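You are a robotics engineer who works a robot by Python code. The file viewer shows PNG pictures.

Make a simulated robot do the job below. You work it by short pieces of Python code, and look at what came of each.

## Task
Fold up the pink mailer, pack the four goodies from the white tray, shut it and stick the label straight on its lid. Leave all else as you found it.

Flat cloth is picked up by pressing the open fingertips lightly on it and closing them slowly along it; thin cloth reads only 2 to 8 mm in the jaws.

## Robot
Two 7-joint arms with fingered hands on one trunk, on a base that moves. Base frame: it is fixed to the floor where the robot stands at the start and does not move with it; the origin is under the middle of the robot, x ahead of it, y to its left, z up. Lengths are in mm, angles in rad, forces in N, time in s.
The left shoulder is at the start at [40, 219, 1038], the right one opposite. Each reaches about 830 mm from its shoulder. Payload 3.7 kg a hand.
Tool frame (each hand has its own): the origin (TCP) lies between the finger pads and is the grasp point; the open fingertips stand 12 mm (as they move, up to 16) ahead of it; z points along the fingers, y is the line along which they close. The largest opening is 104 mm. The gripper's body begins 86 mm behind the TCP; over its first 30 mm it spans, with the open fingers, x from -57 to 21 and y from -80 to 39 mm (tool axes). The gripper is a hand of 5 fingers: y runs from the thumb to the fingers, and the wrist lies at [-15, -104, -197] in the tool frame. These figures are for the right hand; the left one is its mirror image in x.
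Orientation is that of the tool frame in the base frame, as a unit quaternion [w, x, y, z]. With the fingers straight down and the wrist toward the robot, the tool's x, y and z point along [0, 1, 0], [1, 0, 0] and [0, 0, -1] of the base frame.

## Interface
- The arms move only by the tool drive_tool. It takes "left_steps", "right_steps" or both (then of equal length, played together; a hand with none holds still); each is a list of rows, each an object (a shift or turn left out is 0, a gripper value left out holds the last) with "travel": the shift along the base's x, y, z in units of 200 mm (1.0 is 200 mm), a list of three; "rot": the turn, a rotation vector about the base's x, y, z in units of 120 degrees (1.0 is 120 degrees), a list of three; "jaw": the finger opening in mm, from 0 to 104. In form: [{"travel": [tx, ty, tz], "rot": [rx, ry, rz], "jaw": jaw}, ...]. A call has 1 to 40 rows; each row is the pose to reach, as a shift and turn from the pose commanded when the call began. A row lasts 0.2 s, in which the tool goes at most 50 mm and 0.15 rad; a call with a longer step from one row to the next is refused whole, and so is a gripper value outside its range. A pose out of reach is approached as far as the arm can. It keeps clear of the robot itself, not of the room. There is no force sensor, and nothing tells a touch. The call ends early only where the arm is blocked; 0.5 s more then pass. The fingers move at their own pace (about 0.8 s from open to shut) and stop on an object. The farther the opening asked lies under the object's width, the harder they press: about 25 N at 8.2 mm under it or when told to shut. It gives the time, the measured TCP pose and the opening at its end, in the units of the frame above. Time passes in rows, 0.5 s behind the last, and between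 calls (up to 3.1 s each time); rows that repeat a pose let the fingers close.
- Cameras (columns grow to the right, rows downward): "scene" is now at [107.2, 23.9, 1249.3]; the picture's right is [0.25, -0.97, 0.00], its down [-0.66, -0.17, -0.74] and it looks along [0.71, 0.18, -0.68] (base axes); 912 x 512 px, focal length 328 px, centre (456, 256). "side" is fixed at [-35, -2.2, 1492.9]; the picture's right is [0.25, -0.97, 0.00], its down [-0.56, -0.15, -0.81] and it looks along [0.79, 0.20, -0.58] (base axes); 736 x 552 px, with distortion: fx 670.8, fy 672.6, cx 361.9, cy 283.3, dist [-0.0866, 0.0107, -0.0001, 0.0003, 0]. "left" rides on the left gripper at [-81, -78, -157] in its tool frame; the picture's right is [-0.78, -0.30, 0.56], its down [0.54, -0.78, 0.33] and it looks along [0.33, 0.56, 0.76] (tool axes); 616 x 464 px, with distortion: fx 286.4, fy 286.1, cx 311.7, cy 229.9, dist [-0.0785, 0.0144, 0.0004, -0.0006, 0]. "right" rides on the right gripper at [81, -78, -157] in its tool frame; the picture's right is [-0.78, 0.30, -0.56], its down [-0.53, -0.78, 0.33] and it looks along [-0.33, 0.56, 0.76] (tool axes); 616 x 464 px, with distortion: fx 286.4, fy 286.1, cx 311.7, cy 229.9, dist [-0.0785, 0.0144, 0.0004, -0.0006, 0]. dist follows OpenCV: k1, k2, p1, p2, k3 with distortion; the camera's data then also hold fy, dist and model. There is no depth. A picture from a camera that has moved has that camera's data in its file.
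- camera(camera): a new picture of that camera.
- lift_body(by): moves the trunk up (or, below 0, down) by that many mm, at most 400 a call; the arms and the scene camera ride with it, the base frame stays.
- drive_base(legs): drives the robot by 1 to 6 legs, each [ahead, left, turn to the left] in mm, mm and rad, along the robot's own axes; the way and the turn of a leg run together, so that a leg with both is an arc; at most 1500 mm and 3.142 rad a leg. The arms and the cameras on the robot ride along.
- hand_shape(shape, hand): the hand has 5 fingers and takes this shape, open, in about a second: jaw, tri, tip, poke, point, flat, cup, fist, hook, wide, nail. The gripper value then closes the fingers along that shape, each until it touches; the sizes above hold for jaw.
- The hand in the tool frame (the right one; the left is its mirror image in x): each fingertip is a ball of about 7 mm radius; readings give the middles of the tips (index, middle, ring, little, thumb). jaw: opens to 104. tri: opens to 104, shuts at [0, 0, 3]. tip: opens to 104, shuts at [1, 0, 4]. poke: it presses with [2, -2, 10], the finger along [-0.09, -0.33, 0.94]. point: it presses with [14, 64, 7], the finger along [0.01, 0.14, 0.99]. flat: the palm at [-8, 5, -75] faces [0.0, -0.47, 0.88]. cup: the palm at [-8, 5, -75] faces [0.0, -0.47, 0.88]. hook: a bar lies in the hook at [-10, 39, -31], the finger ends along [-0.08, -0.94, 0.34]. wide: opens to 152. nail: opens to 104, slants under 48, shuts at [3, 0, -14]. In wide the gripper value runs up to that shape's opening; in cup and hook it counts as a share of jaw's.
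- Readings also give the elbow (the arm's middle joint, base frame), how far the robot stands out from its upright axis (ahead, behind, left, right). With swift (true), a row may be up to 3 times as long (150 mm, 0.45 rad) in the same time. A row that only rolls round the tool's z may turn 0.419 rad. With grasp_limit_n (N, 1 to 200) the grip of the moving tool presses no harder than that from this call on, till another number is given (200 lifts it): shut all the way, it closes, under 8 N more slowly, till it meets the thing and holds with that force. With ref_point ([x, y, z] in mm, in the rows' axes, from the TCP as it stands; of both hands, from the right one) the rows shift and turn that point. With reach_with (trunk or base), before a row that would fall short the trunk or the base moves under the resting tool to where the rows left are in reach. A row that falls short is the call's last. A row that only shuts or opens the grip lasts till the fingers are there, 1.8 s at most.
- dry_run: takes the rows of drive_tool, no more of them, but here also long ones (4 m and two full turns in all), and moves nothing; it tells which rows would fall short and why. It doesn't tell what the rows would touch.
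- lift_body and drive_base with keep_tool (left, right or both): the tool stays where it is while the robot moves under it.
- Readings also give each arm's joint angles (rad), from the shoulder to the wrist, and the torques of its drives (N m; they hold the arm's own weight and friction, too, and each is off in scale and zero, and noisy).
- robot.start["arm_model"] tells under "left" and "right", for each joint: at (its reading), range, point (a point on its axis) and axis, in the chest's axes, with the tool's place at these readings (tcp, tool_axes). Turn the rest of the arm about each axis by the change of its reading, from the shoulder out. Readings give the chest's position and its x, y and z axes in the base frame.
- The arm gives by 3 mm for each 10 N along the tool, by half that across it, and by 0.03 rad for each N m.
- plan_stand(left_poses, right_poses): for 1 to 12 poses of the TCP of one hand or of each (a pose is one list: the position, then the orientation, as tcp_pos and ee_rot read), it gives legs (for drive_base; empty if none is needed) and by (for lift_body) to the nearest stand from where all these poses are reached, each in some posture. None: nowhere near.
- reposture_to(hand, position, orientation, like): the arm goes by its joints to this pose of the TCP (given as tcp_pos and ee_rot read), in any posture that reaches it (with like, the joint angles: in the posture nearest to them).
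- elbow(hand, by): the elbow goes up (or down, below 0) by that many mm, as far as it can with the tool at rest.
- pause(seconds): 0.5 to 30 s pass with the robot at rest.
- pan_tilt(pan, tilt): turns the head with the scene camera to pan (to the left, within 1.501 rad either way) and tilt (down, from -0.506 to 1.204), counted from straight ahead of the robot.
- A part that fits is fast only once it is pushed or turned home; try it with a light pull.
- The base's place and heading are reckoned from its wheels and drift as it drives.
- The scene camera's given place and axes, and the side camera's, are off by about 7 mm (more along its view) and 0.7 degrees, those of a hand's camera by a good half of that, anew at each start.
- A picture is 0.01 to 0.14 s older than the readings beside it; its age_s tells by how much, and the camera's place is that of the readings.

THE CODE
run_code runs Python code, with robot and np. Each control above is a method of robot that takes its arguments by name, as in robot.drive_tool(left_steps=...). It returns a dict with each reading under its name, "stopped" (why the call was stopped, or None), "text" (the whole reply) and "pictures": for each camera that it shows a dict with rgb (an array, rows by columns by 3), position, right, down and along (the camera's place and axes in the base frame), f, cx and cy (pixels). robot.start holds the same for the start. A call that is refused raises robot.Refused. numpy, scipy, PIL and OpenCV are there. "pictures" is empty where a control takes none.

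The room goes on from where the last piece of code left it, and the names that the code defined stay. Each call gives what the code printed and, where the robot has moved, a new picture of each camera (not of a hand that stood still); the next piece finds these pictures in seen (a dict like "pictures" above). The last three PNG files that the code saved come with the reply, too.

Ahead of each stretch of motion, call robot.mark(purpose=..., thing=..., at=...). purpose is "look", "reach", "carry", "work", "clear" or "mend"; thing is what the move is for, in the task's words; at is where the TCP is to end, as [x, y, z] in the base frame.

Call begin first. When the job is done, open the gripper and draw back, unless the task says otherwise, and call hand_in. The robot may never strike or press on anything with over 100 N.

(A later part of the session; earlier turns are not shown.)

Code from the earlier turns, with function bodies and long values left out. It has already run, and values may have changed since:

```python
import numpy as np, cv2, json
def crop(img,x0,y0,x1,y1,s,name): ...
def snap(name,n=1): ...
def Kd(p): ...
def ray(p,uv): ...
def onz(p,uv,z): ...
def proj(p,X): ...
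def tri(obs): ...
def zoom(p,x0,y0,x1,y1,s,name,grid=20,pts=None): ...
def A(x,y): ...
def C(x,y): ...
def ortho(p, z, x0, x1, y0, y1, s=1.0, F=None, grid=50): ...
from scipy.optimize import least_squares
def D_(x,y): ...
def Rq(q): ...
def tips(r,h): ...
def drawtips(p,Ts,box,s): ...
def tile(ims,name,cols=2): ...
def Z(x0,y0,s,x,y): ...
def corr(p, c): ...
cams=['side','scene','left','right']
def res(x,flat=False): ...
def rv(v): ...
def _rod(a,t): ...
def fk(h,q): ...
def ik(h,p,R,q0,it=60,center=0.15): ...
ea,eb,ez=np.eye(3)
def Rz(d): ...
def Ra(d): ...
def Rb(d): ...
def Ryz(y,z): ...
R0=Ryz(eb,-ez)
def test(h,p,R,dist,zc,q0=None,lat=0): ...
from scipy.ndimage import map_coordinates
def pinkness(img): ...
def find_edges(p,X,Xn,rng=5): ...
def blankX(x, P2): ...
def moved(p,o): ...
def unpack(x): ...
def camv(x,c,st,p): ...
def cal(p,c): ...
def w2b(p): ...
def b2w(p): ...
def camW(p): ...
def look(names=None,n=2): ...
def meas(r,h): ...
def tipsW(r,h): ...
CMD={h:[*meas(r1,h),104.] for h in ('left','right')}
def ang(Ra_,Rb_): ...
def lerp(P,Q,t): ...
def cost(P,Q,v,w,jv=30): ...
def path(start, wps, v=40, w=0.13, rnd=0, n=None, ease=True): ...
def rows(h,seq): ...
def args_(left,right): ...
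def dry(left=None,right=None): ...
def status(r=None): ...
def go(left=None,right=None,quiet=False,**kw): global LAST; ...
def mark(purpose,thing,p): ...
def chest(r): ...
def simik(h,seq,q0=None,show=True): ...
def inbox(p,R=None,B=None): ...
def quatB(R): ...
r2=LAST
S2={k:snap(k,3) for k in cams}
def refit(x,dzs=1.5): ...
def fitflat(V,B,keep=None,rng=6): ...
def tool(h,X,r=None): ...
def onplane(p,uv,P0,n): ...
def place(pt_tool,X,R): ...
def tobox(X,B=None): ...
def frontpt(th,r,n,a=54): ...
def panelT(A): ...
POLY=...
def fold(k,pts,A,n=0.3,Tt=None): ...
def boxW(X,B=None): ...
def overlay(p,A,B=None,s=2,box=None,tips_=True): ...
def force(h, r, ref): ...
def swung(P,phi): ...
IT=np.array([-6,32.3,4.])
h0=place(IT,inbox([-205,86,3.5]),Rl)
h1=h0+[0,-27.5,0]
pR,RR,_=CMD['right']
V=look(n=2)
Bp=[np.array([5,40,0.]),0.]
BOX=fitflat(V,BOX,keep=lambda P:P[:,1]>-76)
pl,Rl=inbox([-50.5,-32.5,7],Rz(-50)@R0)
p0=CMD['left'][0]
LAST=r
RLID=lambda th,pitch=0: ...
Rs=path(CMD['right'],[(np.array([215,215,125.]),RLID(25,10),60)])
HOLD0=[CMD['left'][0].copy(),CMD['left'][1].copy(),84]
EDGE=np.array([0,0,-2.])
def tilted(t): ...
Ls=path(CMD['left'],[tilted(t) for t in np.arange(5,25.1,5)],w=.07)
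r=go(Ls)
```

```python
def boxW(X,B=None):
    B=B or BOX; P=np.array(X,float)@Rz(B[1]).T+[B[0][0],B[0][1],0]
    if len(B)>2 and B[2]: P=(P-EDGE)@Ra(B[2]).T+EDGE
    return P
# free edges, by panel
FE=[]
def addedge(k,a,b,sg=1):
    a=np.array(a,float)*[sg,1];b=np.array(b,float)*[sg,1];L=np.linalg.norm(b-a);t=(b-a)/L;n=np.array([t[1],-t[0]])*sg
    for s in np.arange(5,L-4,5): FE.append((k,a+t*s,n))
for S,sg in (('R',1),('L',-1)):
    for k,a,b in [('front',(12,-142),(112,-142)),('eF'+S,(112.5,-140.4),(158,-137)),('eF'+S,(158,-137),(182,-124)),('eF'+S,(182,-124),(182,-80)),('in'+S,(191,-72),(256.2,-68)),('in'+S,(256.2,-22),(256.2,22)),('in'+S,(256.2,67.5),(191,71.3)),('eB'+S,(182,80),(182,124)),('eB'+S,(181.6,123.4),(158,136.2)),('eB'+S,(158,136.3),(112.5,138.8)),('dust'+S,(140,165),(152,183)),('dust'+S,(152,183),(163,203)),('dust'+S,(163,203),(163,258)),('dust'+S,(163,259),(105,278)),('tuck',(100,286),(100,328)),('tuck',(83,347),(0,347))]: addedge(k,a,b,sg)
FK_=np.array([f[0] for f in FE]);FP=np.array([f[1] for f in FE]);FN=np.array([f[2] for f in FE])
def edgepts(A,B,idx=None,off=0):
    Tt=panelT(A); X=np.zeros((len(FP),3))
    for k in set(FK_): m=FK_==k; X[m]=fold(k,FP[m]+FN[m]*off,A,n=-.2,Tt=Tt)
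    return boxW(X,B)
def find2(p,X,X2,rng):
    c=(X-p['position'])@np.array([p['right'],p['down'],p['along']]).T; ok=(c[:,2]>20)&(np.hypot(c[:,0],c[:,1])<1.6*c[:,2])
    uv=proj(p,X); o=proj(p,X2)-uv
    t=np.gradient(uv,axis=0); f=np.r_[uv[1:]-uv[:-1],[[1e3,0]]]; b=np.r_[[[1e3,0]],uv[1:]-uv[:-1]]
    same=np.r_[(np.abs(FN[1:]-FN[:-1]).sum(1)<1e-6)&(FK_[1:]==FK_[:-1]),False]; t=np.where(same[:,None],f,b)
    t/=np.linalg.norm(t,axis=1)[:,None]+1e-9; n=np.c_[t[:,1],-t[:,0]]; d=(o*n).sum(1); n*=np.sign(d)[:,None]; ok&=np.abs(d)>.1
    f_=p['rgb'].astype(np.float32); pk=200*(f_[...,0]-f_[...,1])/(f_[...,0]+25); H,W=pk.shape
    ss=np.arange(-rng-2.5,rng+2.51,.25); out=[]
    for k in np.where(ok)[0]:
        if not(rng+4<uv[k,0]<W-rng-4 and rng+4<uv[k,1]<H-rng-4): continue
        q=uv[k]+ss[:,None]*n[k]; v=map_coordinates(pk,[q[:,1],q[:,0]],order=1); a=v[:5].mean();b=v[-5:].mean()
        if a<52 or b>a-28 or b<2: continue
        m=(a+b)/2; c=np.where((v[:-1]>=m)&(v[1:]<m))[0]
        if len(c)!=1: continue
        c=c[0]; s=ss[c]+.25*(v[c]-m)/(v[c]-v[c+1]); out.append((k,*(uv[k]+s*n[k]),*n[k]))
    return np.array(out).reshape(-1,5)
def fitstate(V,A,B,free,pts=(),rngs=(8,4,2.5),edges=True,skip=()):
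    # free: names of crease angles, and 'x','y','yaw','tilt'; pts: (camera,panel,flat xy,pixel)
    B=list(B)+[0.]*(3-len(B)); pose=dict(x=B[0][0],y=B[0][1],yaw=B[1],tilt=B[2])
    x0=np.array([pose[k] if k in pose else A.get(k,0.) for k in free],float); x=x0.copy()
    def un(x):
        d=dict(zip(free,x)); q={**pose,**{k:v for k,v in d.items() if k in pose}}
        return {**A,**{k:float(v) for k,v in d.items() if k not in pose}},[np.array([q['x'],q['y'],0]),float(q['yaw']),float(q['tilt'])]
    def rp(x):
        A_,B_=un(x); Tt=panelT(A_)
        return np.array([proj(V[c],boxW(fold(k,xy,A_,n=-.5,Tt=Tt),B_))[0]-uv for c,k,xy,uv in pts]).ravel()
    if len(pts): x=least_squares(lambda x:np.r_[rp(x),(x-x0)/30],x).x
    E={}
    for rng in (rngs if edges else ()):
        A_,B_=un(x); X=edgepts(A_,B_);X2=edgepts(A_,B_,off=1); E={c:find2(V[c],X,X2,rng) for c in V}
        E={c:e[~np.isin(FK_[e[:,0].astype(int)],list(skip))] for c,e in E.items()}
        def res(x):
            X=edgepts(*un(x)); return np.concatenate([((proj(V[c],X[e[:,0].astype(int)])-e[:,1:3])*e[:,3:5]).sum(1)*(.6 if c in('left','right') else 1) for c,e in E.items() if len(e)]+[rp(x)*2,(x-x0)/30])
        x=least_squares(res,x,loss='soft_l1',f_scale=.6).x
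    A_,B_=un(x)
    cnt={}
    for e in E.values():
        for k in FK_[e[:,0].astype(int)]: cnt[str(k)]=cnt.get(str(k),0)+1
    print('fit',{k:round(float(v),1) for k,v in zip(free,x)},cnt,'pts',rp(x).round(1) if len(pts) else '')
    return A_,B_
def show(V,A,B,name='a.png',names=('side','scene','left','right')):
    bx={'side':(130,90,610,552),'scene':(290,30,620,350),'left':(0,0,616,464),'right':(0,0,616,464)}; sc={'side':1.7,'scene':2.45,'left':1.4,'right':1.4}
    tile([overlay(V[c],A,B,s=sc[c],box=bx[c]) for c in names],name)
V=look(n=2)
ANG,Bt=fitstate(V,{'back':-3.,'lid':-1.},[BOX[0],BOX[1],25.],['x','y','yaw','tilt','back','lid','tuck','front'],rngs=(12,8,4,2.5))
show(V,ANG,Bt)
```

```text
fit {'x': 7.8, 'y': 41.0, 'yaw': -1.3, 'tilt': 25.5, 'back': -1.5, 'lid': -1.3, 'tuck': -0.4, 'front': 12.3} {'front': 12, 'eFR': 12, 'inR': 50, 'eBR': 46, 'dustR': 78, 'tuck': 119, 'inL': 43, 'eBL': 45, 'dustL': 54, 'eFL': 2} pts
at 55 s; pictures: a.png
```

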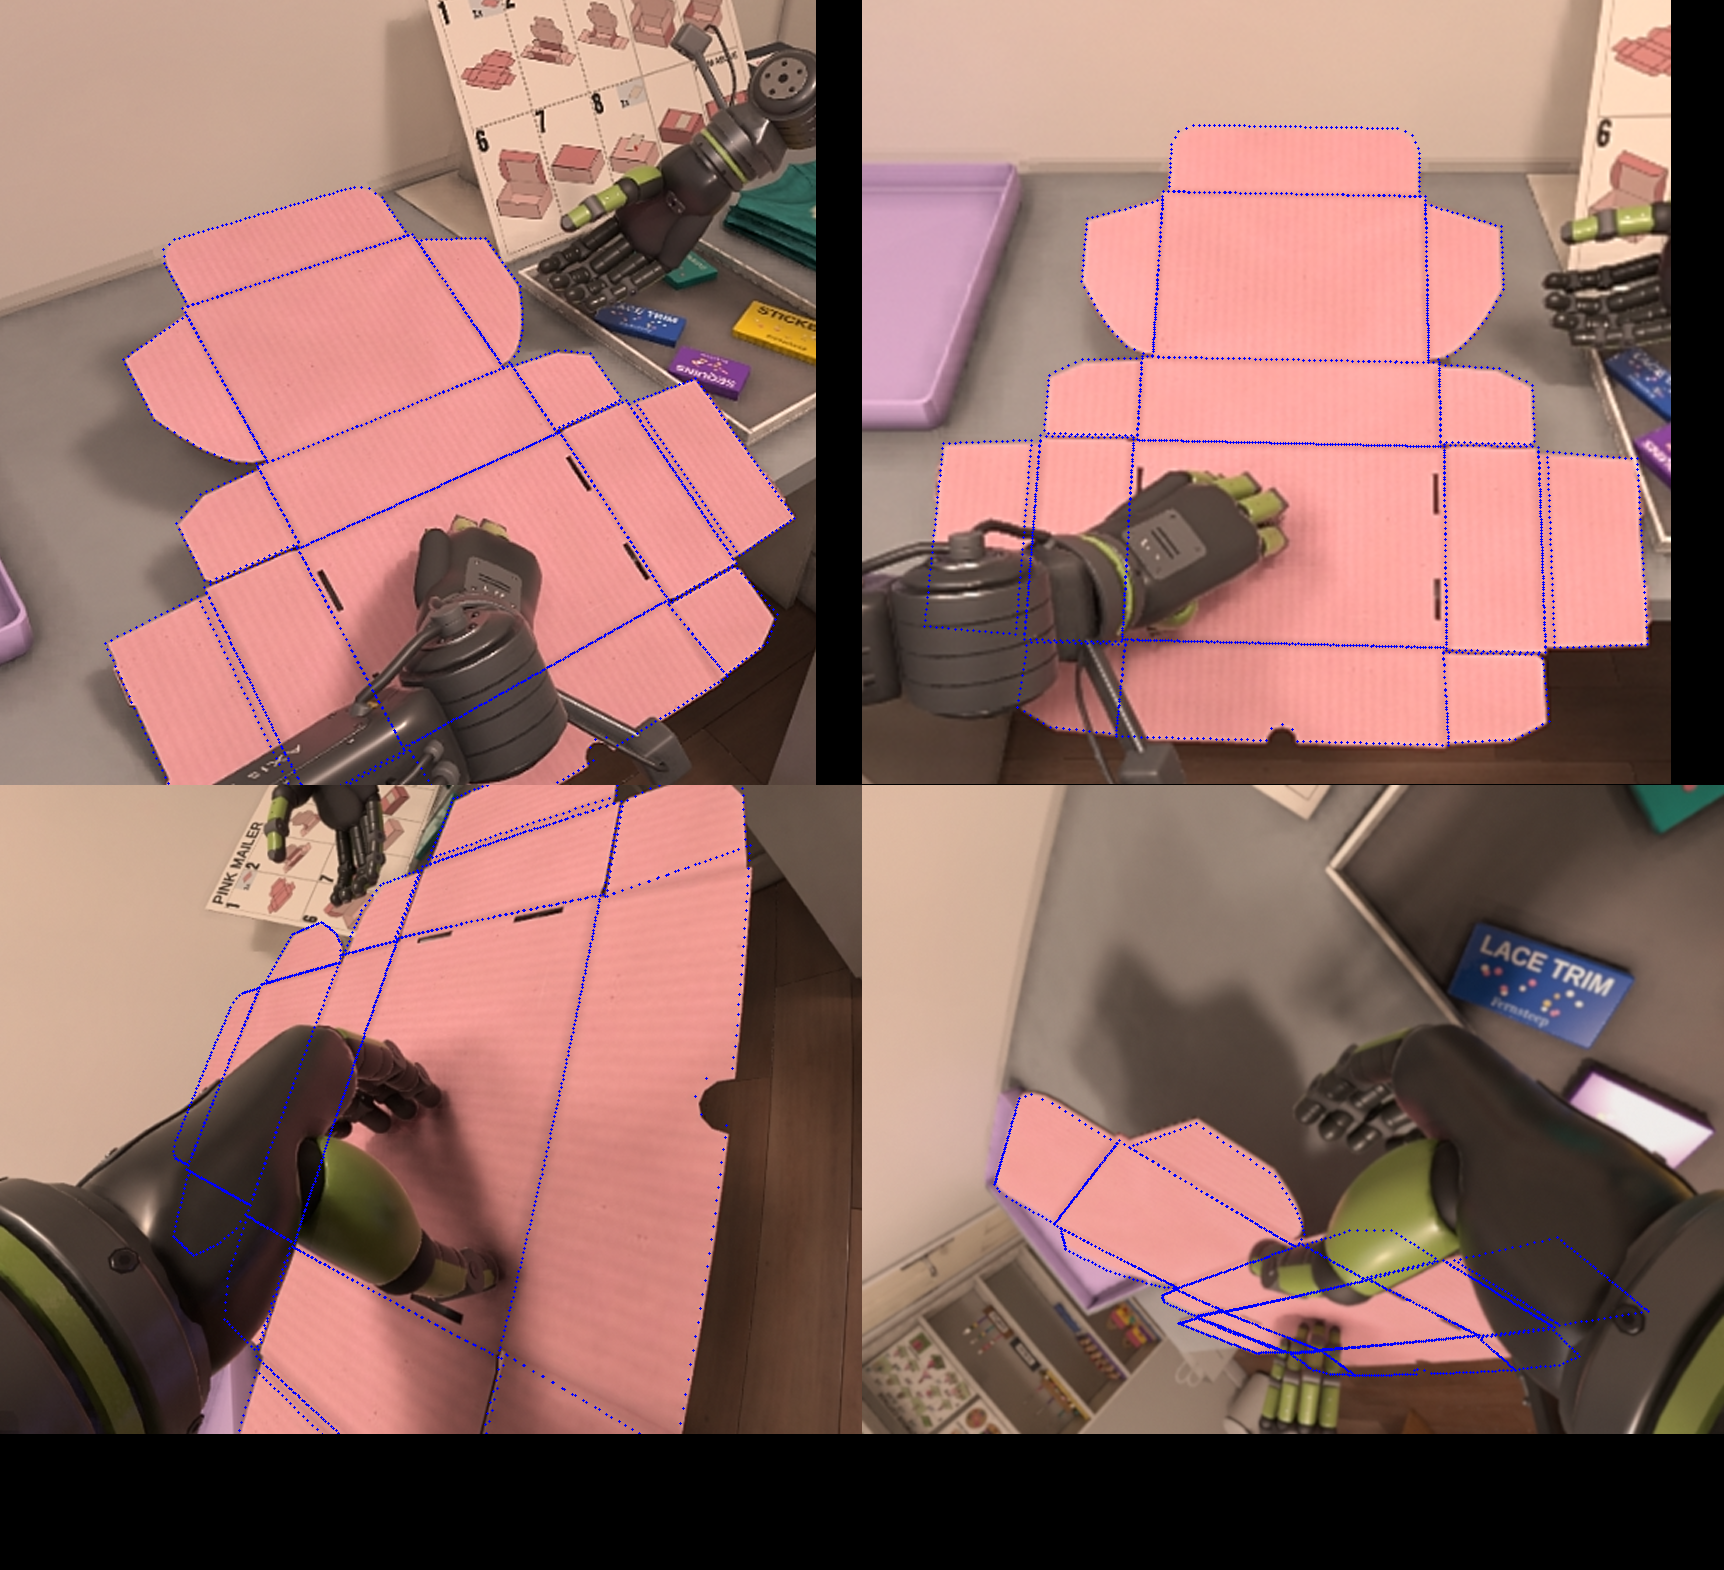

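```python
ANG={'back':-1.5,'lid':-1.3}
def lidpose(th,tilt,n,jaw,a=108,b=195,B=None,lid=0):
    B=B or Bt; Bq=[B[0],B[1],tilt]; A={'back':th,'lid':lid}
    X=boxW(fold('lid',(a,b),A,n=n),Bq)[0]
    return (X,Ra(tilt)@Rz(B[1])@RLID(th+lid,5),jaw)
Rs=path(CMD['right'],[lidpose(-2,25.5,0,50,a=178),lidpose(-2,25.5,0,44)],v=25,rnd=1)
n0=len(Rs)
Ls=[tuple(CMD['left'])]*n0
K=14
for s in np.linspace(0,1,K+1)[1:]:
    tl=25*np.clip(1-(s-.12)/.6,0,1); w=np.interp(s,[0,.12,1],[23.5,27,60])
    Rs.append(lidpose(w-tl*1.02,tl*1.02,np.interp(s,[0,.12],[0,13]),np.interp(s,[0,.12],[44,30])))
    p,R,j=tilted(tl)
    # at the end the fingers press harder than the thumb
    e=np.clip((s-.45)/.3,0,1); th0=inbox([-90,-67,8]); Q=Ra(-4*e)
    Ls.append((th0+Q@(p-th0),Q@R,j))
dry(Ls,Rs); o=simik('right',Rs)
mark('reach','lid of the mailer',Rs[n0-1][0])
r=go(right=Rs[:n0],quiet=True)
mark('work','back wall of the mailer',Rs[-1][0])
r=go(Ls[n0:],Rs[n0:])
print(tobox(tipsW(r,'left')).round(1))
V=look(n=2)
ANG,Bn=fitstate(V,{'back':60.,'lid':0},[Bt[0],Bt[1],0.],['x','y','yaw','tilt','back','lid','dustR'],rngs=(12,8,4,2.5),skip=('front','eFR','eFL'))
show(V,ANG,Bn)
```

```text
20 rows: every row is in reach
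left fingertips at the last pose, as now bent (base frame): [[511.0, 79.0, 861.0], [515.0, 95.0, 860.0], [515.0, 112.0, 863.0], [517.0, 128.0, 877.0], [418.0, 91.0, 866.0]]
right fingertips at the last pose, as now bent (base frame): [[712.0, 118.0, 961.0], [706.0, 112.0, 947.0], [704.0, 104.0, 933.0], [707.0, 90.0, 918.0], [662.0, 73.0, 993.0]]
right max err 0.0 0.000 min margin 0.51 at row 0 [ 1.47  0.83 -1.59  1.08  2.35 -1.01  1.36] end [ 0.73  0.84 -0.77  1.65  1.65 -0.58  1.34]
left p [-40.3  10.7  13. ] err [2.9 0.4 8.3] rot err [ 1.8 -1.1 -0.4] gap 85.3 q [ 1.27  0.71 -1.48  2.04  1.07 -0.99  0.5 ]
   tips [[-5.5, 49.4, 4.2], [10.7, 49.1, 3.7], [27.0, 49.2, 0.1], [42.6, 50.7, -15.1], [0.8, -50.3, 3.4]] tq [6.28, 1.58, -0.26, -1.18, 0.23, -1.8, 0.03]
right p [121.6 162.8 111.7] err [2.5 1.  0.2] rot err [ 0.2 -0.  -0.3] gap 30.1 q [ 1.22  0.99 -1.49  1.65  2.28 -0.25  1.  ]
   tips [[5.6, 22.3, 3.5], [-11.3, 22.5, 4.3], [-26.6, 22.1, -0.1], [-43.4, 24.0, -12.3], [-0.1, -23.5, 2.8]] tq [16.18, 3.51, 4.23, 2.02, 0.42, 0.58, 0.01]
t 60.3 stopped None chest [212.6, -249.2, 1148.8]
[[ -5.9  -5.1   8.6]
 [-16.5   7.2   8.4]
 [-26.8  19.9  11.4]
 [-35.9  33.5  25.9]
 [-86.9 -63.7  10. ]]
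fit {'x': 9.3, 'y': 38.8, 'yaw': -1.6, 'tilt': 0.9, 'back': 52.0, 'lid': 8.6, 'dustR': 1.4} {'inR': 59, 'eBR': 51, 'dustR': 72, 'tuck': 132, 'eBL': 27, 'dustL': 69, 'inL': 39} pts
at 60 s; pictures: scene, right, left, side, a.png
```

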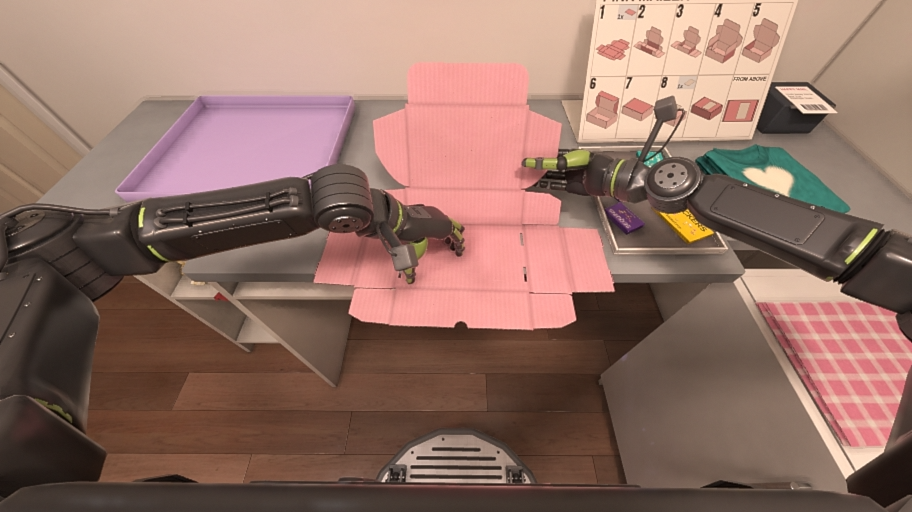

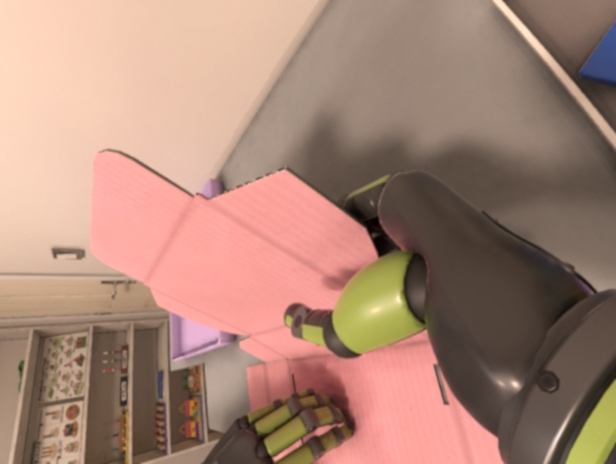

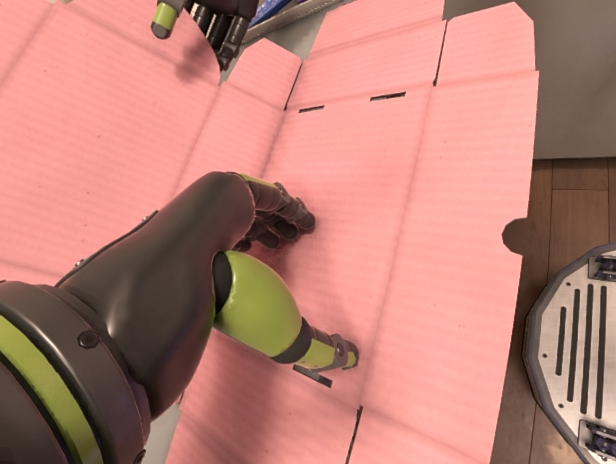

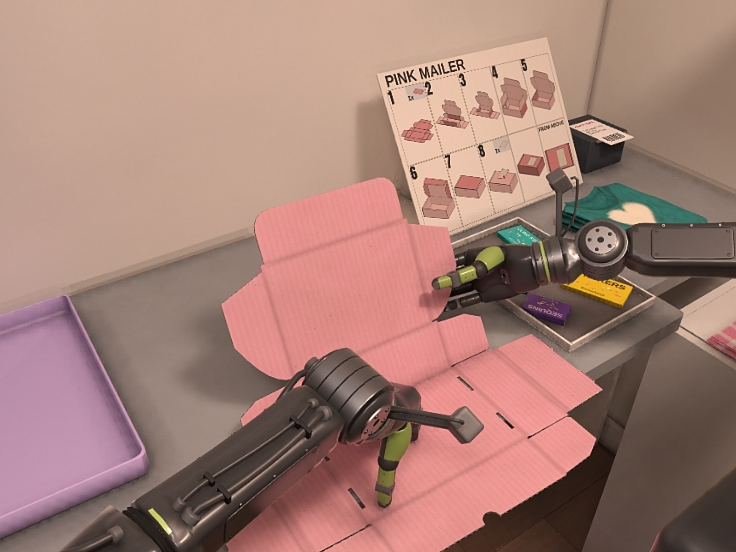

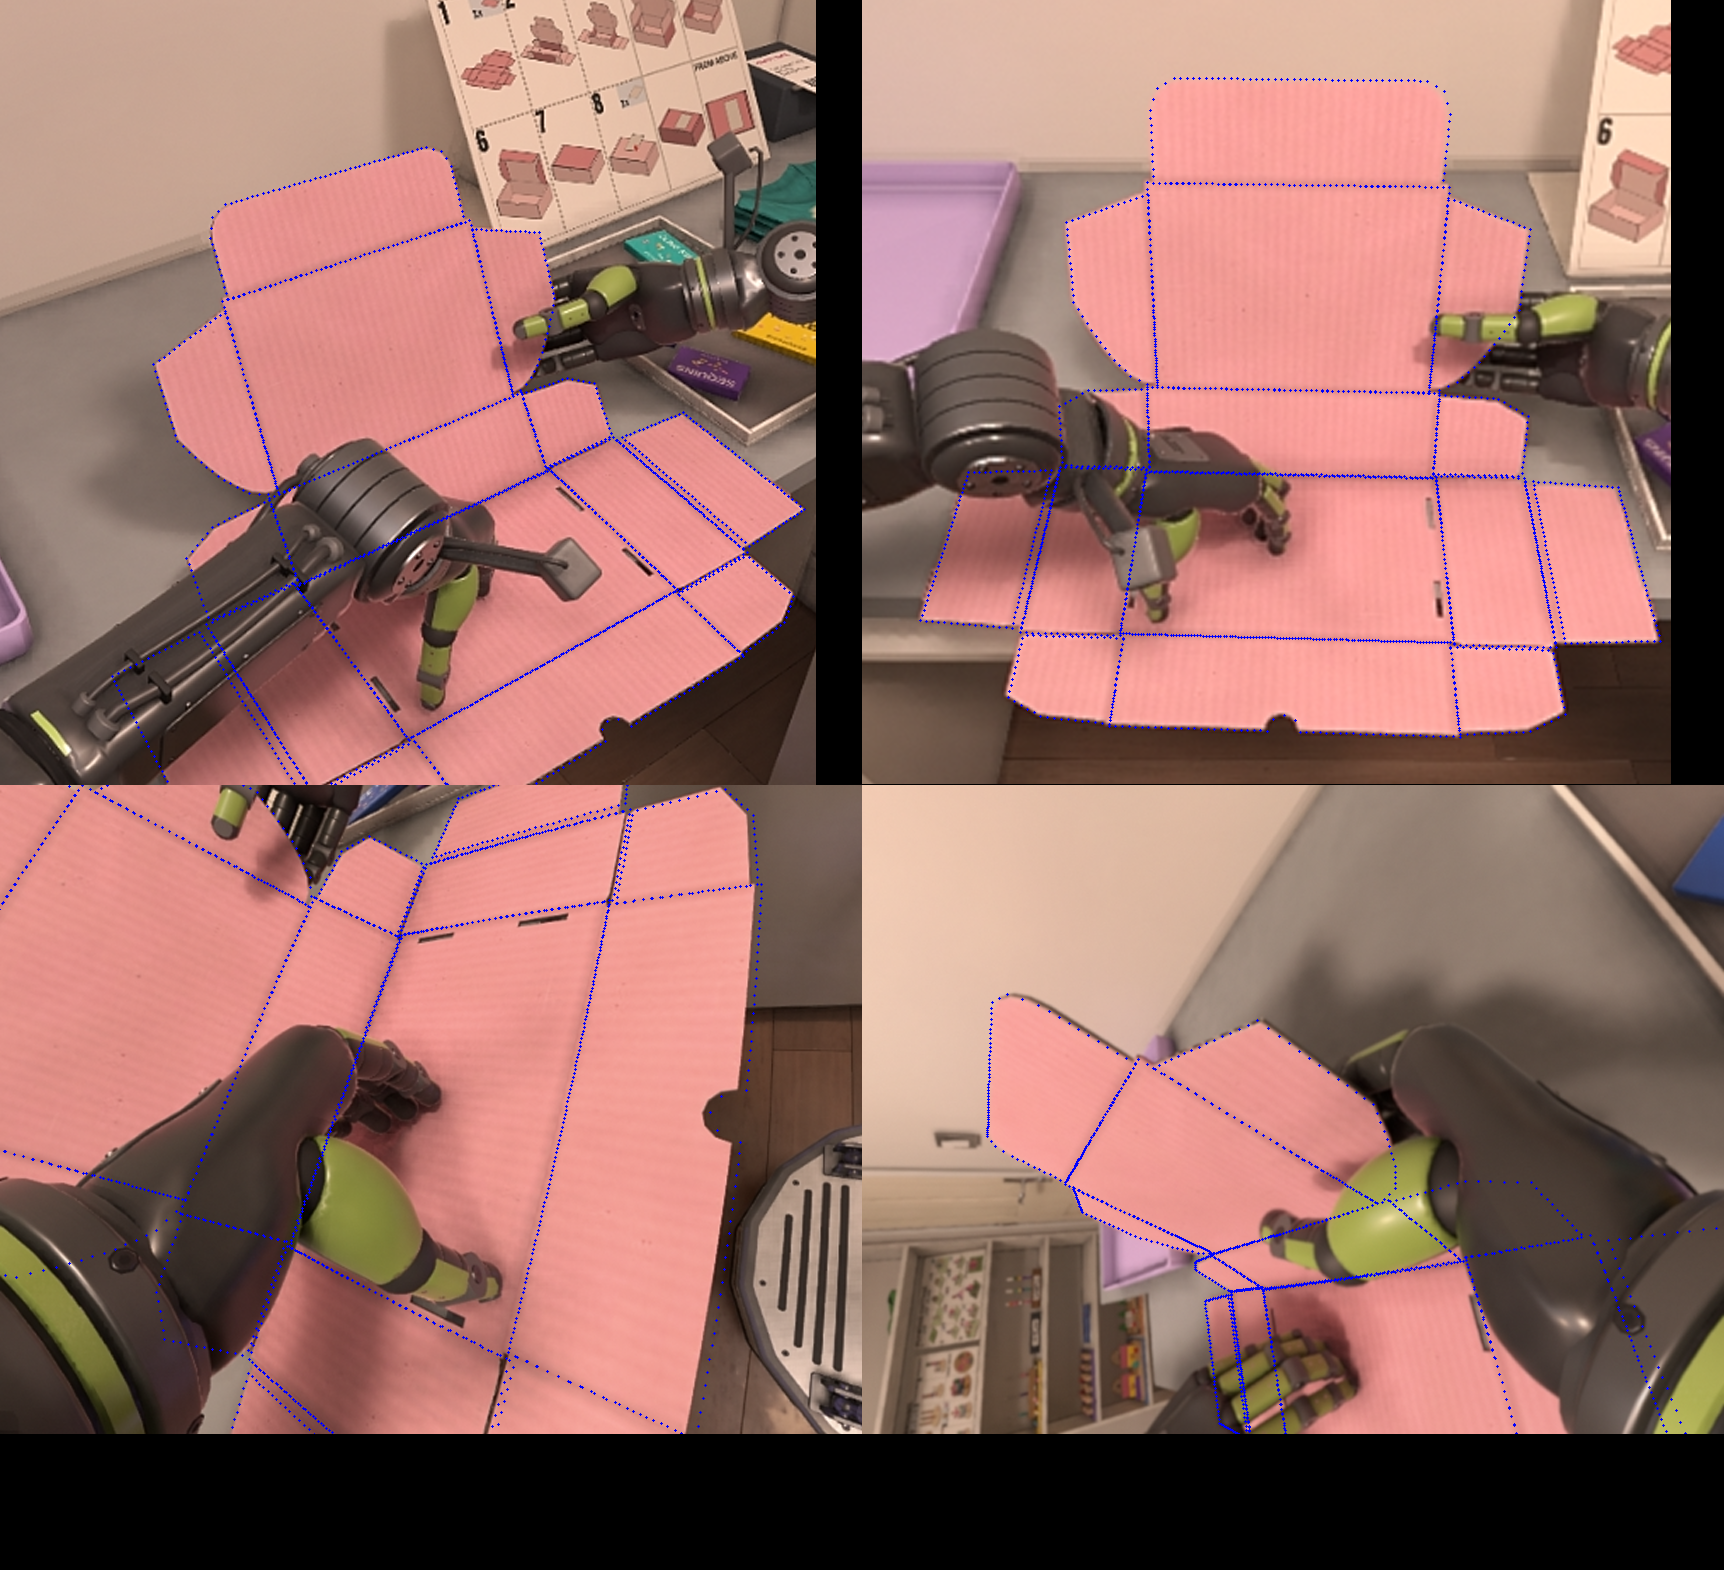

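```python
V2={c:camW(cal(S2[c],c)) for c in cams}
for n,a,b in [('midbase',(372,335),(392,360)),('ringbase',(432,365),(420,400)),('litbase',(485,385),(452,440)),('palmcorner',(525,388),(485,448)),('litPIP',(390,445),(332,462)),('sensor',(520,190),(572,260)),('thumbring',(385,165),(428,185)),('thumbIP',(285,240),(283,222))]:
    X,e=tri([(V2['side'],Z(500,150,5,*a)),(V2['scene'],Z(600,80,5,*b))]); print(n,tool('right',X,r2),e)
def handmodel(h,jaw,shape='jaw'):
    # spheres (centre, radius) in the tool frame
    g=jaw/2+7; caps=[]
    def chain(P,rs):
        for (a,b),(r0,r1) in zip(zip(P[:-1],P[1:]),zip(rs[:-1],rs[1:])): caps.append((np.array(a,float),np.array(b,float),r0,r1))
    def finger(xb,xt,mcp,tip,L1,L2,L3):
        mcp=np.array(mcp,float);tip=np.array(tip,float); d=np.linalg.norm(tip-mcp); best=None
        for f in np.radians(np.arange(0,100,1.)):
            P=np.cumsum([[0,0],[0,L1],[-L2*np.sin(f),L2*np.cos(f)],[-L3*np.sin(1.7*f),L3*np.cos(1.7*f)]],0)
            if np.linalg.norm(P[-1])<=d: break
        t=np.arctan2(*(tip-mcp))-np.arctan2(*P[-1]); Q=P@np.array([[np.cos(t),-np.sin(t)],[np.sin(t),np.cos(t)]])+mcp; Q[-1]=tip
        chain([(x,*q) for x,q in zip(np.linspace(xb,xt,4),Q)],[11,9.5,8,7.2])
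    finger(10,6,(24,-76),(g,4),45,26,18); finger(-10,-11,(27,-76),(g,4),49,29,19); finger(-29,-27,(24,-78),(g,0),46,27,19); finger(-47,-43,(19,-83),(g+2,np.interp(jaw,[60,104],[-12,-19])),38,22,17)
    chain([(-3,-33,-92),(-2,np.interp(jaw,[0,50,104],[-30,-38,-43]),-50),(0,np.interp(jaw,[0,50,104],[-22,-40,-51]),-18),(0,-g,3)],[15,11,9.5,7.5])
    for x in (8,-10,-28,-44): chain([(x,20+(x+10)*.1*(x<-10),-84),(x*.8-3,-25,-118)],[14,17])
    chain([(-15,-40,-125),(-15,-75,-160)],[33,33]); chain([(-15,-104,-197),(-15,-104.1,-197)],[52,52])
    chain([(15,-92,-185),(88,-88,-172)],[10,10]); chain([(88,-88,-172),(88,-88,-172.1)],[25,25])
    C=[];Rr=[]
    for a,b,r0,r1 in caps:
        for t in np.linspace(0,1,max(2,int(np.linalg.norm(b-a)/6)+1)): C.append(a+(b-a)*t);Rr.append(r0+(r1-r0)*t)
    C=np.array(C); 
    if h=='left': C[:,0]*=-1
    return C,np.array(Rr)
_hm={}
def handW(h,pose):
    k=(h,int(round(pose[2]/4))*4)
    if k not in _hm: _hm[k]=handmodel(*k)
    C,Rr=_hm[k]; return C@pose[1].T+pose[0],Rr,C
def drawhand(p,h,pose,im,s):
    C,Rr,_=handW(h,pose); d=(C-p['position'])@p['along']
    for (u,v),r_,dd in zip(proj(p,C),Rr,d):
        if dd>60 and abs(u)<3000 and abs(v)<3000: cv2.circle(im,(int(s*(u+.5)),int(s*(v+.5))),int(r_*p['f']/dd*s),(0,255,255),1)
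    return im
def mpose(h,r=None):
    r=r or LAST; return (*meas(r,h),r[h+'_finger_gap'])
def dpanel(k,X,A,B,Tt):
    # distance of points from a panel (mid-plane polygon)
    P=boxW(fold(k,POLY[k],A,n=-.8,Tt=Tt),B); n=np.cross(P[1]-P[0],P[2]-P[0]) if k not in('front',) else np.cross(P[1]-P[0],P[-1]-P[0]); n/=np.linalg.norm(n)
    e1=(P[1]-P[0])/np.linalg.norm(P[1]-P[0]); e2=np.cross(n,e1); P2=np.c_[(P-P[0])@e1,(P-P[0])@e2].astype(np.float32)
    h=(X-P[0])@n; d2=np.array([max(0,-cv2.pointPolygonTest(P2,(float(a),float(b)),True)) for a,b in zip((X-P[0])@e1,(X-P[0])@e2)])
    return np.hypot(h,d2)-1.1
def clear(h,pose,A,B,lim=12,only=None):
    C,Rr,Ct=handW(h,pose); Tt=panelT(A); out={}
    for k in (only or POLY):
        d=dpanel(k,C,A,B,Tt)-Rr; i=d.argmin()
        if d[i]<lim: out[k]=(round(float(d[i]),1),tuple(int(a) for a in Ct[i]))
    return out
def hh(pl,pr):
    C1,R1,_=handW('left',pl);C2,R2,_=handW('right',pr); return (np.linalg.norm(C1[:,None]-C2[None],axis=2)-R1[:,None]-R2[None]).min()
def deskclear(h,pose):
    C,Rr,Ct=handW(h,pose); d=np.hypot(np.maximum(0,-C[:,1]),np.maximum(0,C[:,2]+2))-Rr; i=d.argmin(); return round(float(d[i]),1),tuple(int(a) for a in Ct[i])
ims=[]
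for c,bx in (('side',(280,160,640,520)),('scene',(290,80,720,300)),('right',(150,300,450,464))):
    s=2.5 if c!='scene' else 3
    im=cv2.resize(V[c]['rgb'],None,fx=s,fy=s)
    for h in ('left','right'):
        if h!=c: drawhand(V[c],h,mpose(h),im,s)
    ims.append(im[int(bx[1]*s):int(bx[3]*s),int(bx[0]*s):int(bx[2]*s)])
tile(ims[:1],'a.png');tile(ims[1:],'b.png',1)
for th in (100,110,115): print(th,clear('left',mpose('left'),{'back':th,'lid':9},Bn,25))
```

```text
midbase [-15.7  25.4 -70.3] [array([-0. , -0.2]), array([-0. ,  0.1])]
ringbase [-35.1  14.1 -69.6] [array([-0. , -0.3]), array([-0.1,  0.2])]
litbase [-49.9  10.8 -74.2] [array([0. , 0.4]), array([ 0.2, -0.4])]
palmcorner [-58.1   2.5 -77.5] [array([-0. , -0.3]), array([-0.1,  0.2])]
litPIP [-45.7  21.9 -46.1] [array([0. , 0.5]), array([ 0.2, -0.5])]
sensor [-23.2 -38.6 -90.1] [array([-0. ,  0.2]), array([ 0.2, -0.2])]
thumbring [ -0.8 -54.4 -53.5] [array([-0. , -0.2]), array([-0.1,  0.1])]
thumbIP [ -0.5 -49.8 -18.8] [array([-0. , -0.5]), array([-0.2,  0.4])]
100 {'base': (-0.2, (11, 49, 4)), 'front': (9.3, (0, -49, 3)), 'back': (15.9, (45, 43, -53)), 'lid': (15.0, (45, 43, -53)), 'outL': (22.7, (0, -49, 3))}
110 {'base': (-0.2, (11, 49, 4)), 'front': (9.3, (0, -49, 3)), 'back': (4.6, (45, 43, -53)), 'lid': (-2.6, (44, 16, -84)), 'tuck': (3.2, (15, -104, -197)), 'dustL': (5.3, (38, -25, -118)), 'outL': (22.7, (0, -49, 3))}
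115 {'base': (-0.2, (11, 49, 4)), 'front': (9.3, (0, -49, 3)), 'back': (-0.4, (45, 45, -46)), 'lid': (-12.1, (44, 16, -84)), 'tuck': (-8.4, (15, -104, -197)), 'dustL': (-10.6, (15, -61, -146)), 'outL': (22.7, (0, -49, 3))}
at 60 s; pictures: a.png, b.png
```

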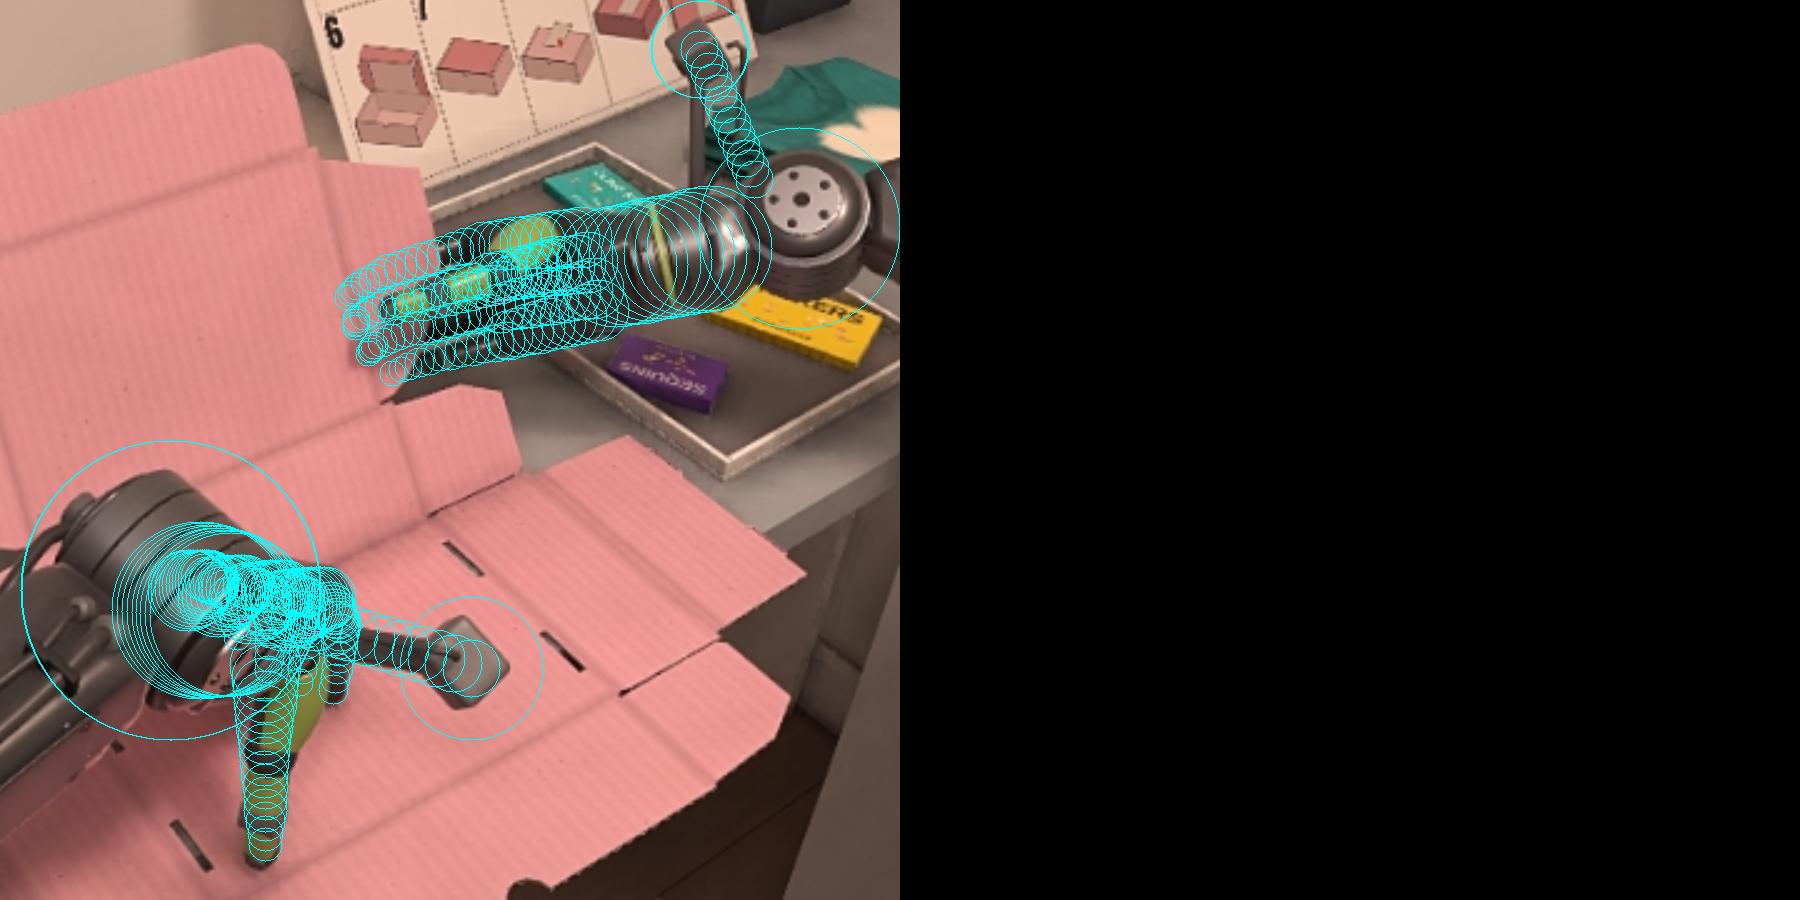

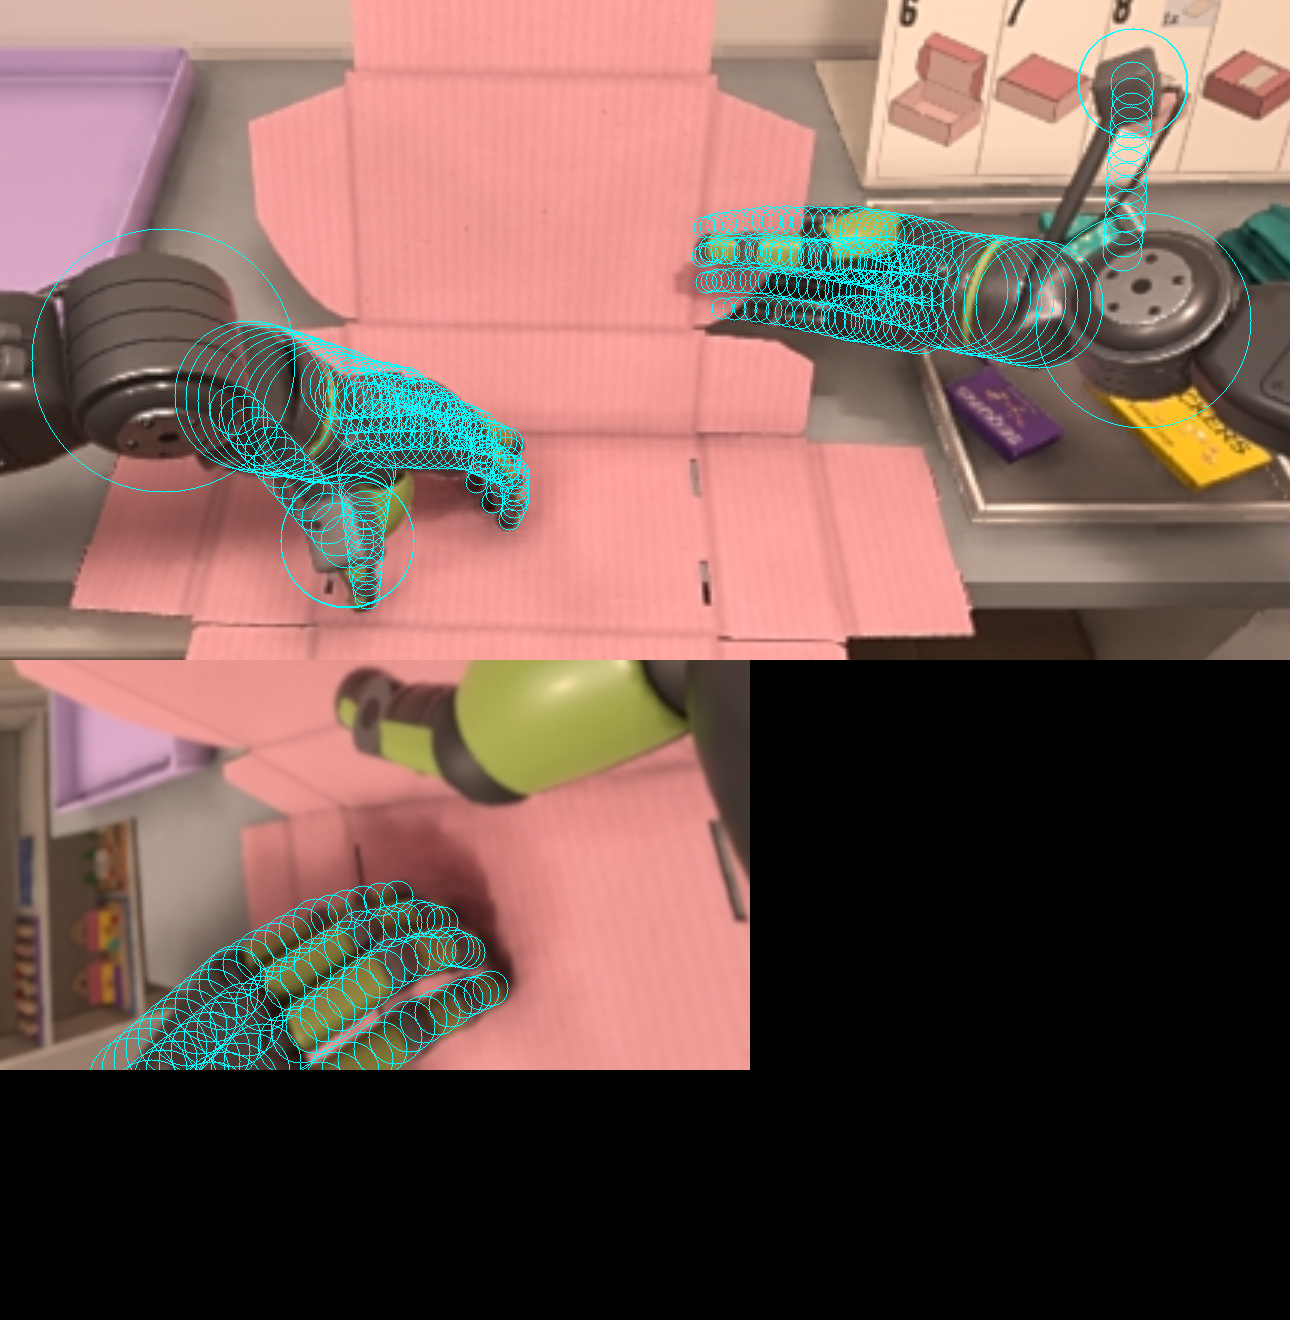

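```python
BOX=[Bn[0],Bn[1]]; Bt=[Bn[0],Bn[1],0.]
tp=tipsW(LAST,'left'); ax=tp[0]-tp[4]; ax/=np.linalg.norm(ax)
pL,RL,_=CMD['left']; c=tp[0]-[0,0,8]
Q=rv(ax*np.radians(11)); print((Q@ez).round(2))
Lend=(c+Q@(pL-c),Q@RL,84)
Lm=(tp[0]+Q@(mpose('left')[0]-tp[0]),Q@mpose('left')[1],84)
print(clear('left',Lm,{'back':111,'lid':9},Bt,25))
Ls=path(CMD['left'],[Lend],n=6)
Rs=path(CMD['right'],[lidpose(th,0,13,30) for th in np.arange(65,117.1,4)],w=.085)
print(hh(Lm,Rs[-1]),clear('right',Rs[-1],{'back':111,'lid':9},Bt,25),deskclear('right',Rs[-1]))
dry(Ls,Rs)
mark('work','back wall of the mailer',Rs[-1][0])
r=go(Ls,Rs)
V=look(n=2)
ANG,Bn=fitstate(V,{'back':110.,'lid':9},[Bt[0],Bt[1],0.],['x','y','yaw','back','lid'],rngs=(12,8,4,2.5),skip=('front','eFR','eFL'))
show(V,ANG,Bn)
```

```text
[ 0.11 -0.16  0.98]
{'base': (1.2, (-6, 49, 4)), 'front': (8.8, (0, -49, 3)), 'back': (11.1, (44, 47, -39)), 'lid': (4.2, (47, 19, -83)), 'tuck': (14.8, (15, -104, -197)), 'eFL': (24.9, (0, -49, 3)), 'dustL': (23.2, (38, -25, -118)), 'outL': (22.6, (0, -49, 3))}
94.56033575332228 {'back': (7.5, (-43, 25, -12)), 'lid': (-3.3, (-11, 23, 4)), 'eBR': (5.7, (-45, 33, -54)), 'dustR': (-4.7, (-27, 23, 0)), 'inR': (3.9, (-15, -104, -197))} (20.4, (-15, -104, -197))
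13 rows: every row is in reach
left fingertips at the last pose, as now bent (base frame): [[513.0, 79.0, 861.0], [514.0, 96.0, 864.0], [515.0, 111.0, 870.0], [517.0, 125.0, 887.0], [414.0, 90.0, 866.0]]
right fingertips at the last pose, as now bent (base frame): [[619.0, 17.0, 980.0], [623.0, 24.0, 965.0], [632.0, 26.0, 951.0], [645.0, 23.0, 937.0], [590.0, -7.0, 955.0]]
left p [-41.4   7.9  11.1] err [ 1.3 -1.8  5.8] rot err [ 0.7 -1.1 -0.5] gap 85.2 q [ 1.31  0.66 -1.54  2.13  0.85 -1.1   0.62]
   tips [[-6.1, 49.7, 4.2], [11.2, 49.4, 2.7], [27.0, 49.2, 0.1], [42.6, 50.7, -15.1], [0.8, -50.3, 3.4]] tq [8.44, 1.27, 2.19, -1.25, -0.16, -1.09, -0.15]
right p [120.6  42.9 102.2] err [2.6 0.1 0.8] rot err [-0.2  0.2 -0.4] gap 29.3 q [ 0.    0.48 -0.11  1.83  2.34 -0.64 -0.48]
   tips [[5.2, 22.4, 4.4], [-11.3, 22.5, 4.3], [-27.7, 22.4, 0.2], [-43.4, 24.0, -12.3], [-0.1, -23.5, 2.8]] tq [8.03, 5.32, 1.06, 4.34, 0.78, -0.2, 0.02]
t 63.3 stopped None chest [212.8, -250.2, 1145.1]
fit {'x': 9.3, 'y': 41.5, 'yaw': -1.9, 'back': 116.0, 'lid': 3.4} {'inR': 26, 'eBR': 37, 'dustR': 63, 'tuck': 117, 'dustL': 45, 'inL': 33, 'eBL': 10} pts
at 63 s; pictures: scene, right, left, side, a.png
```

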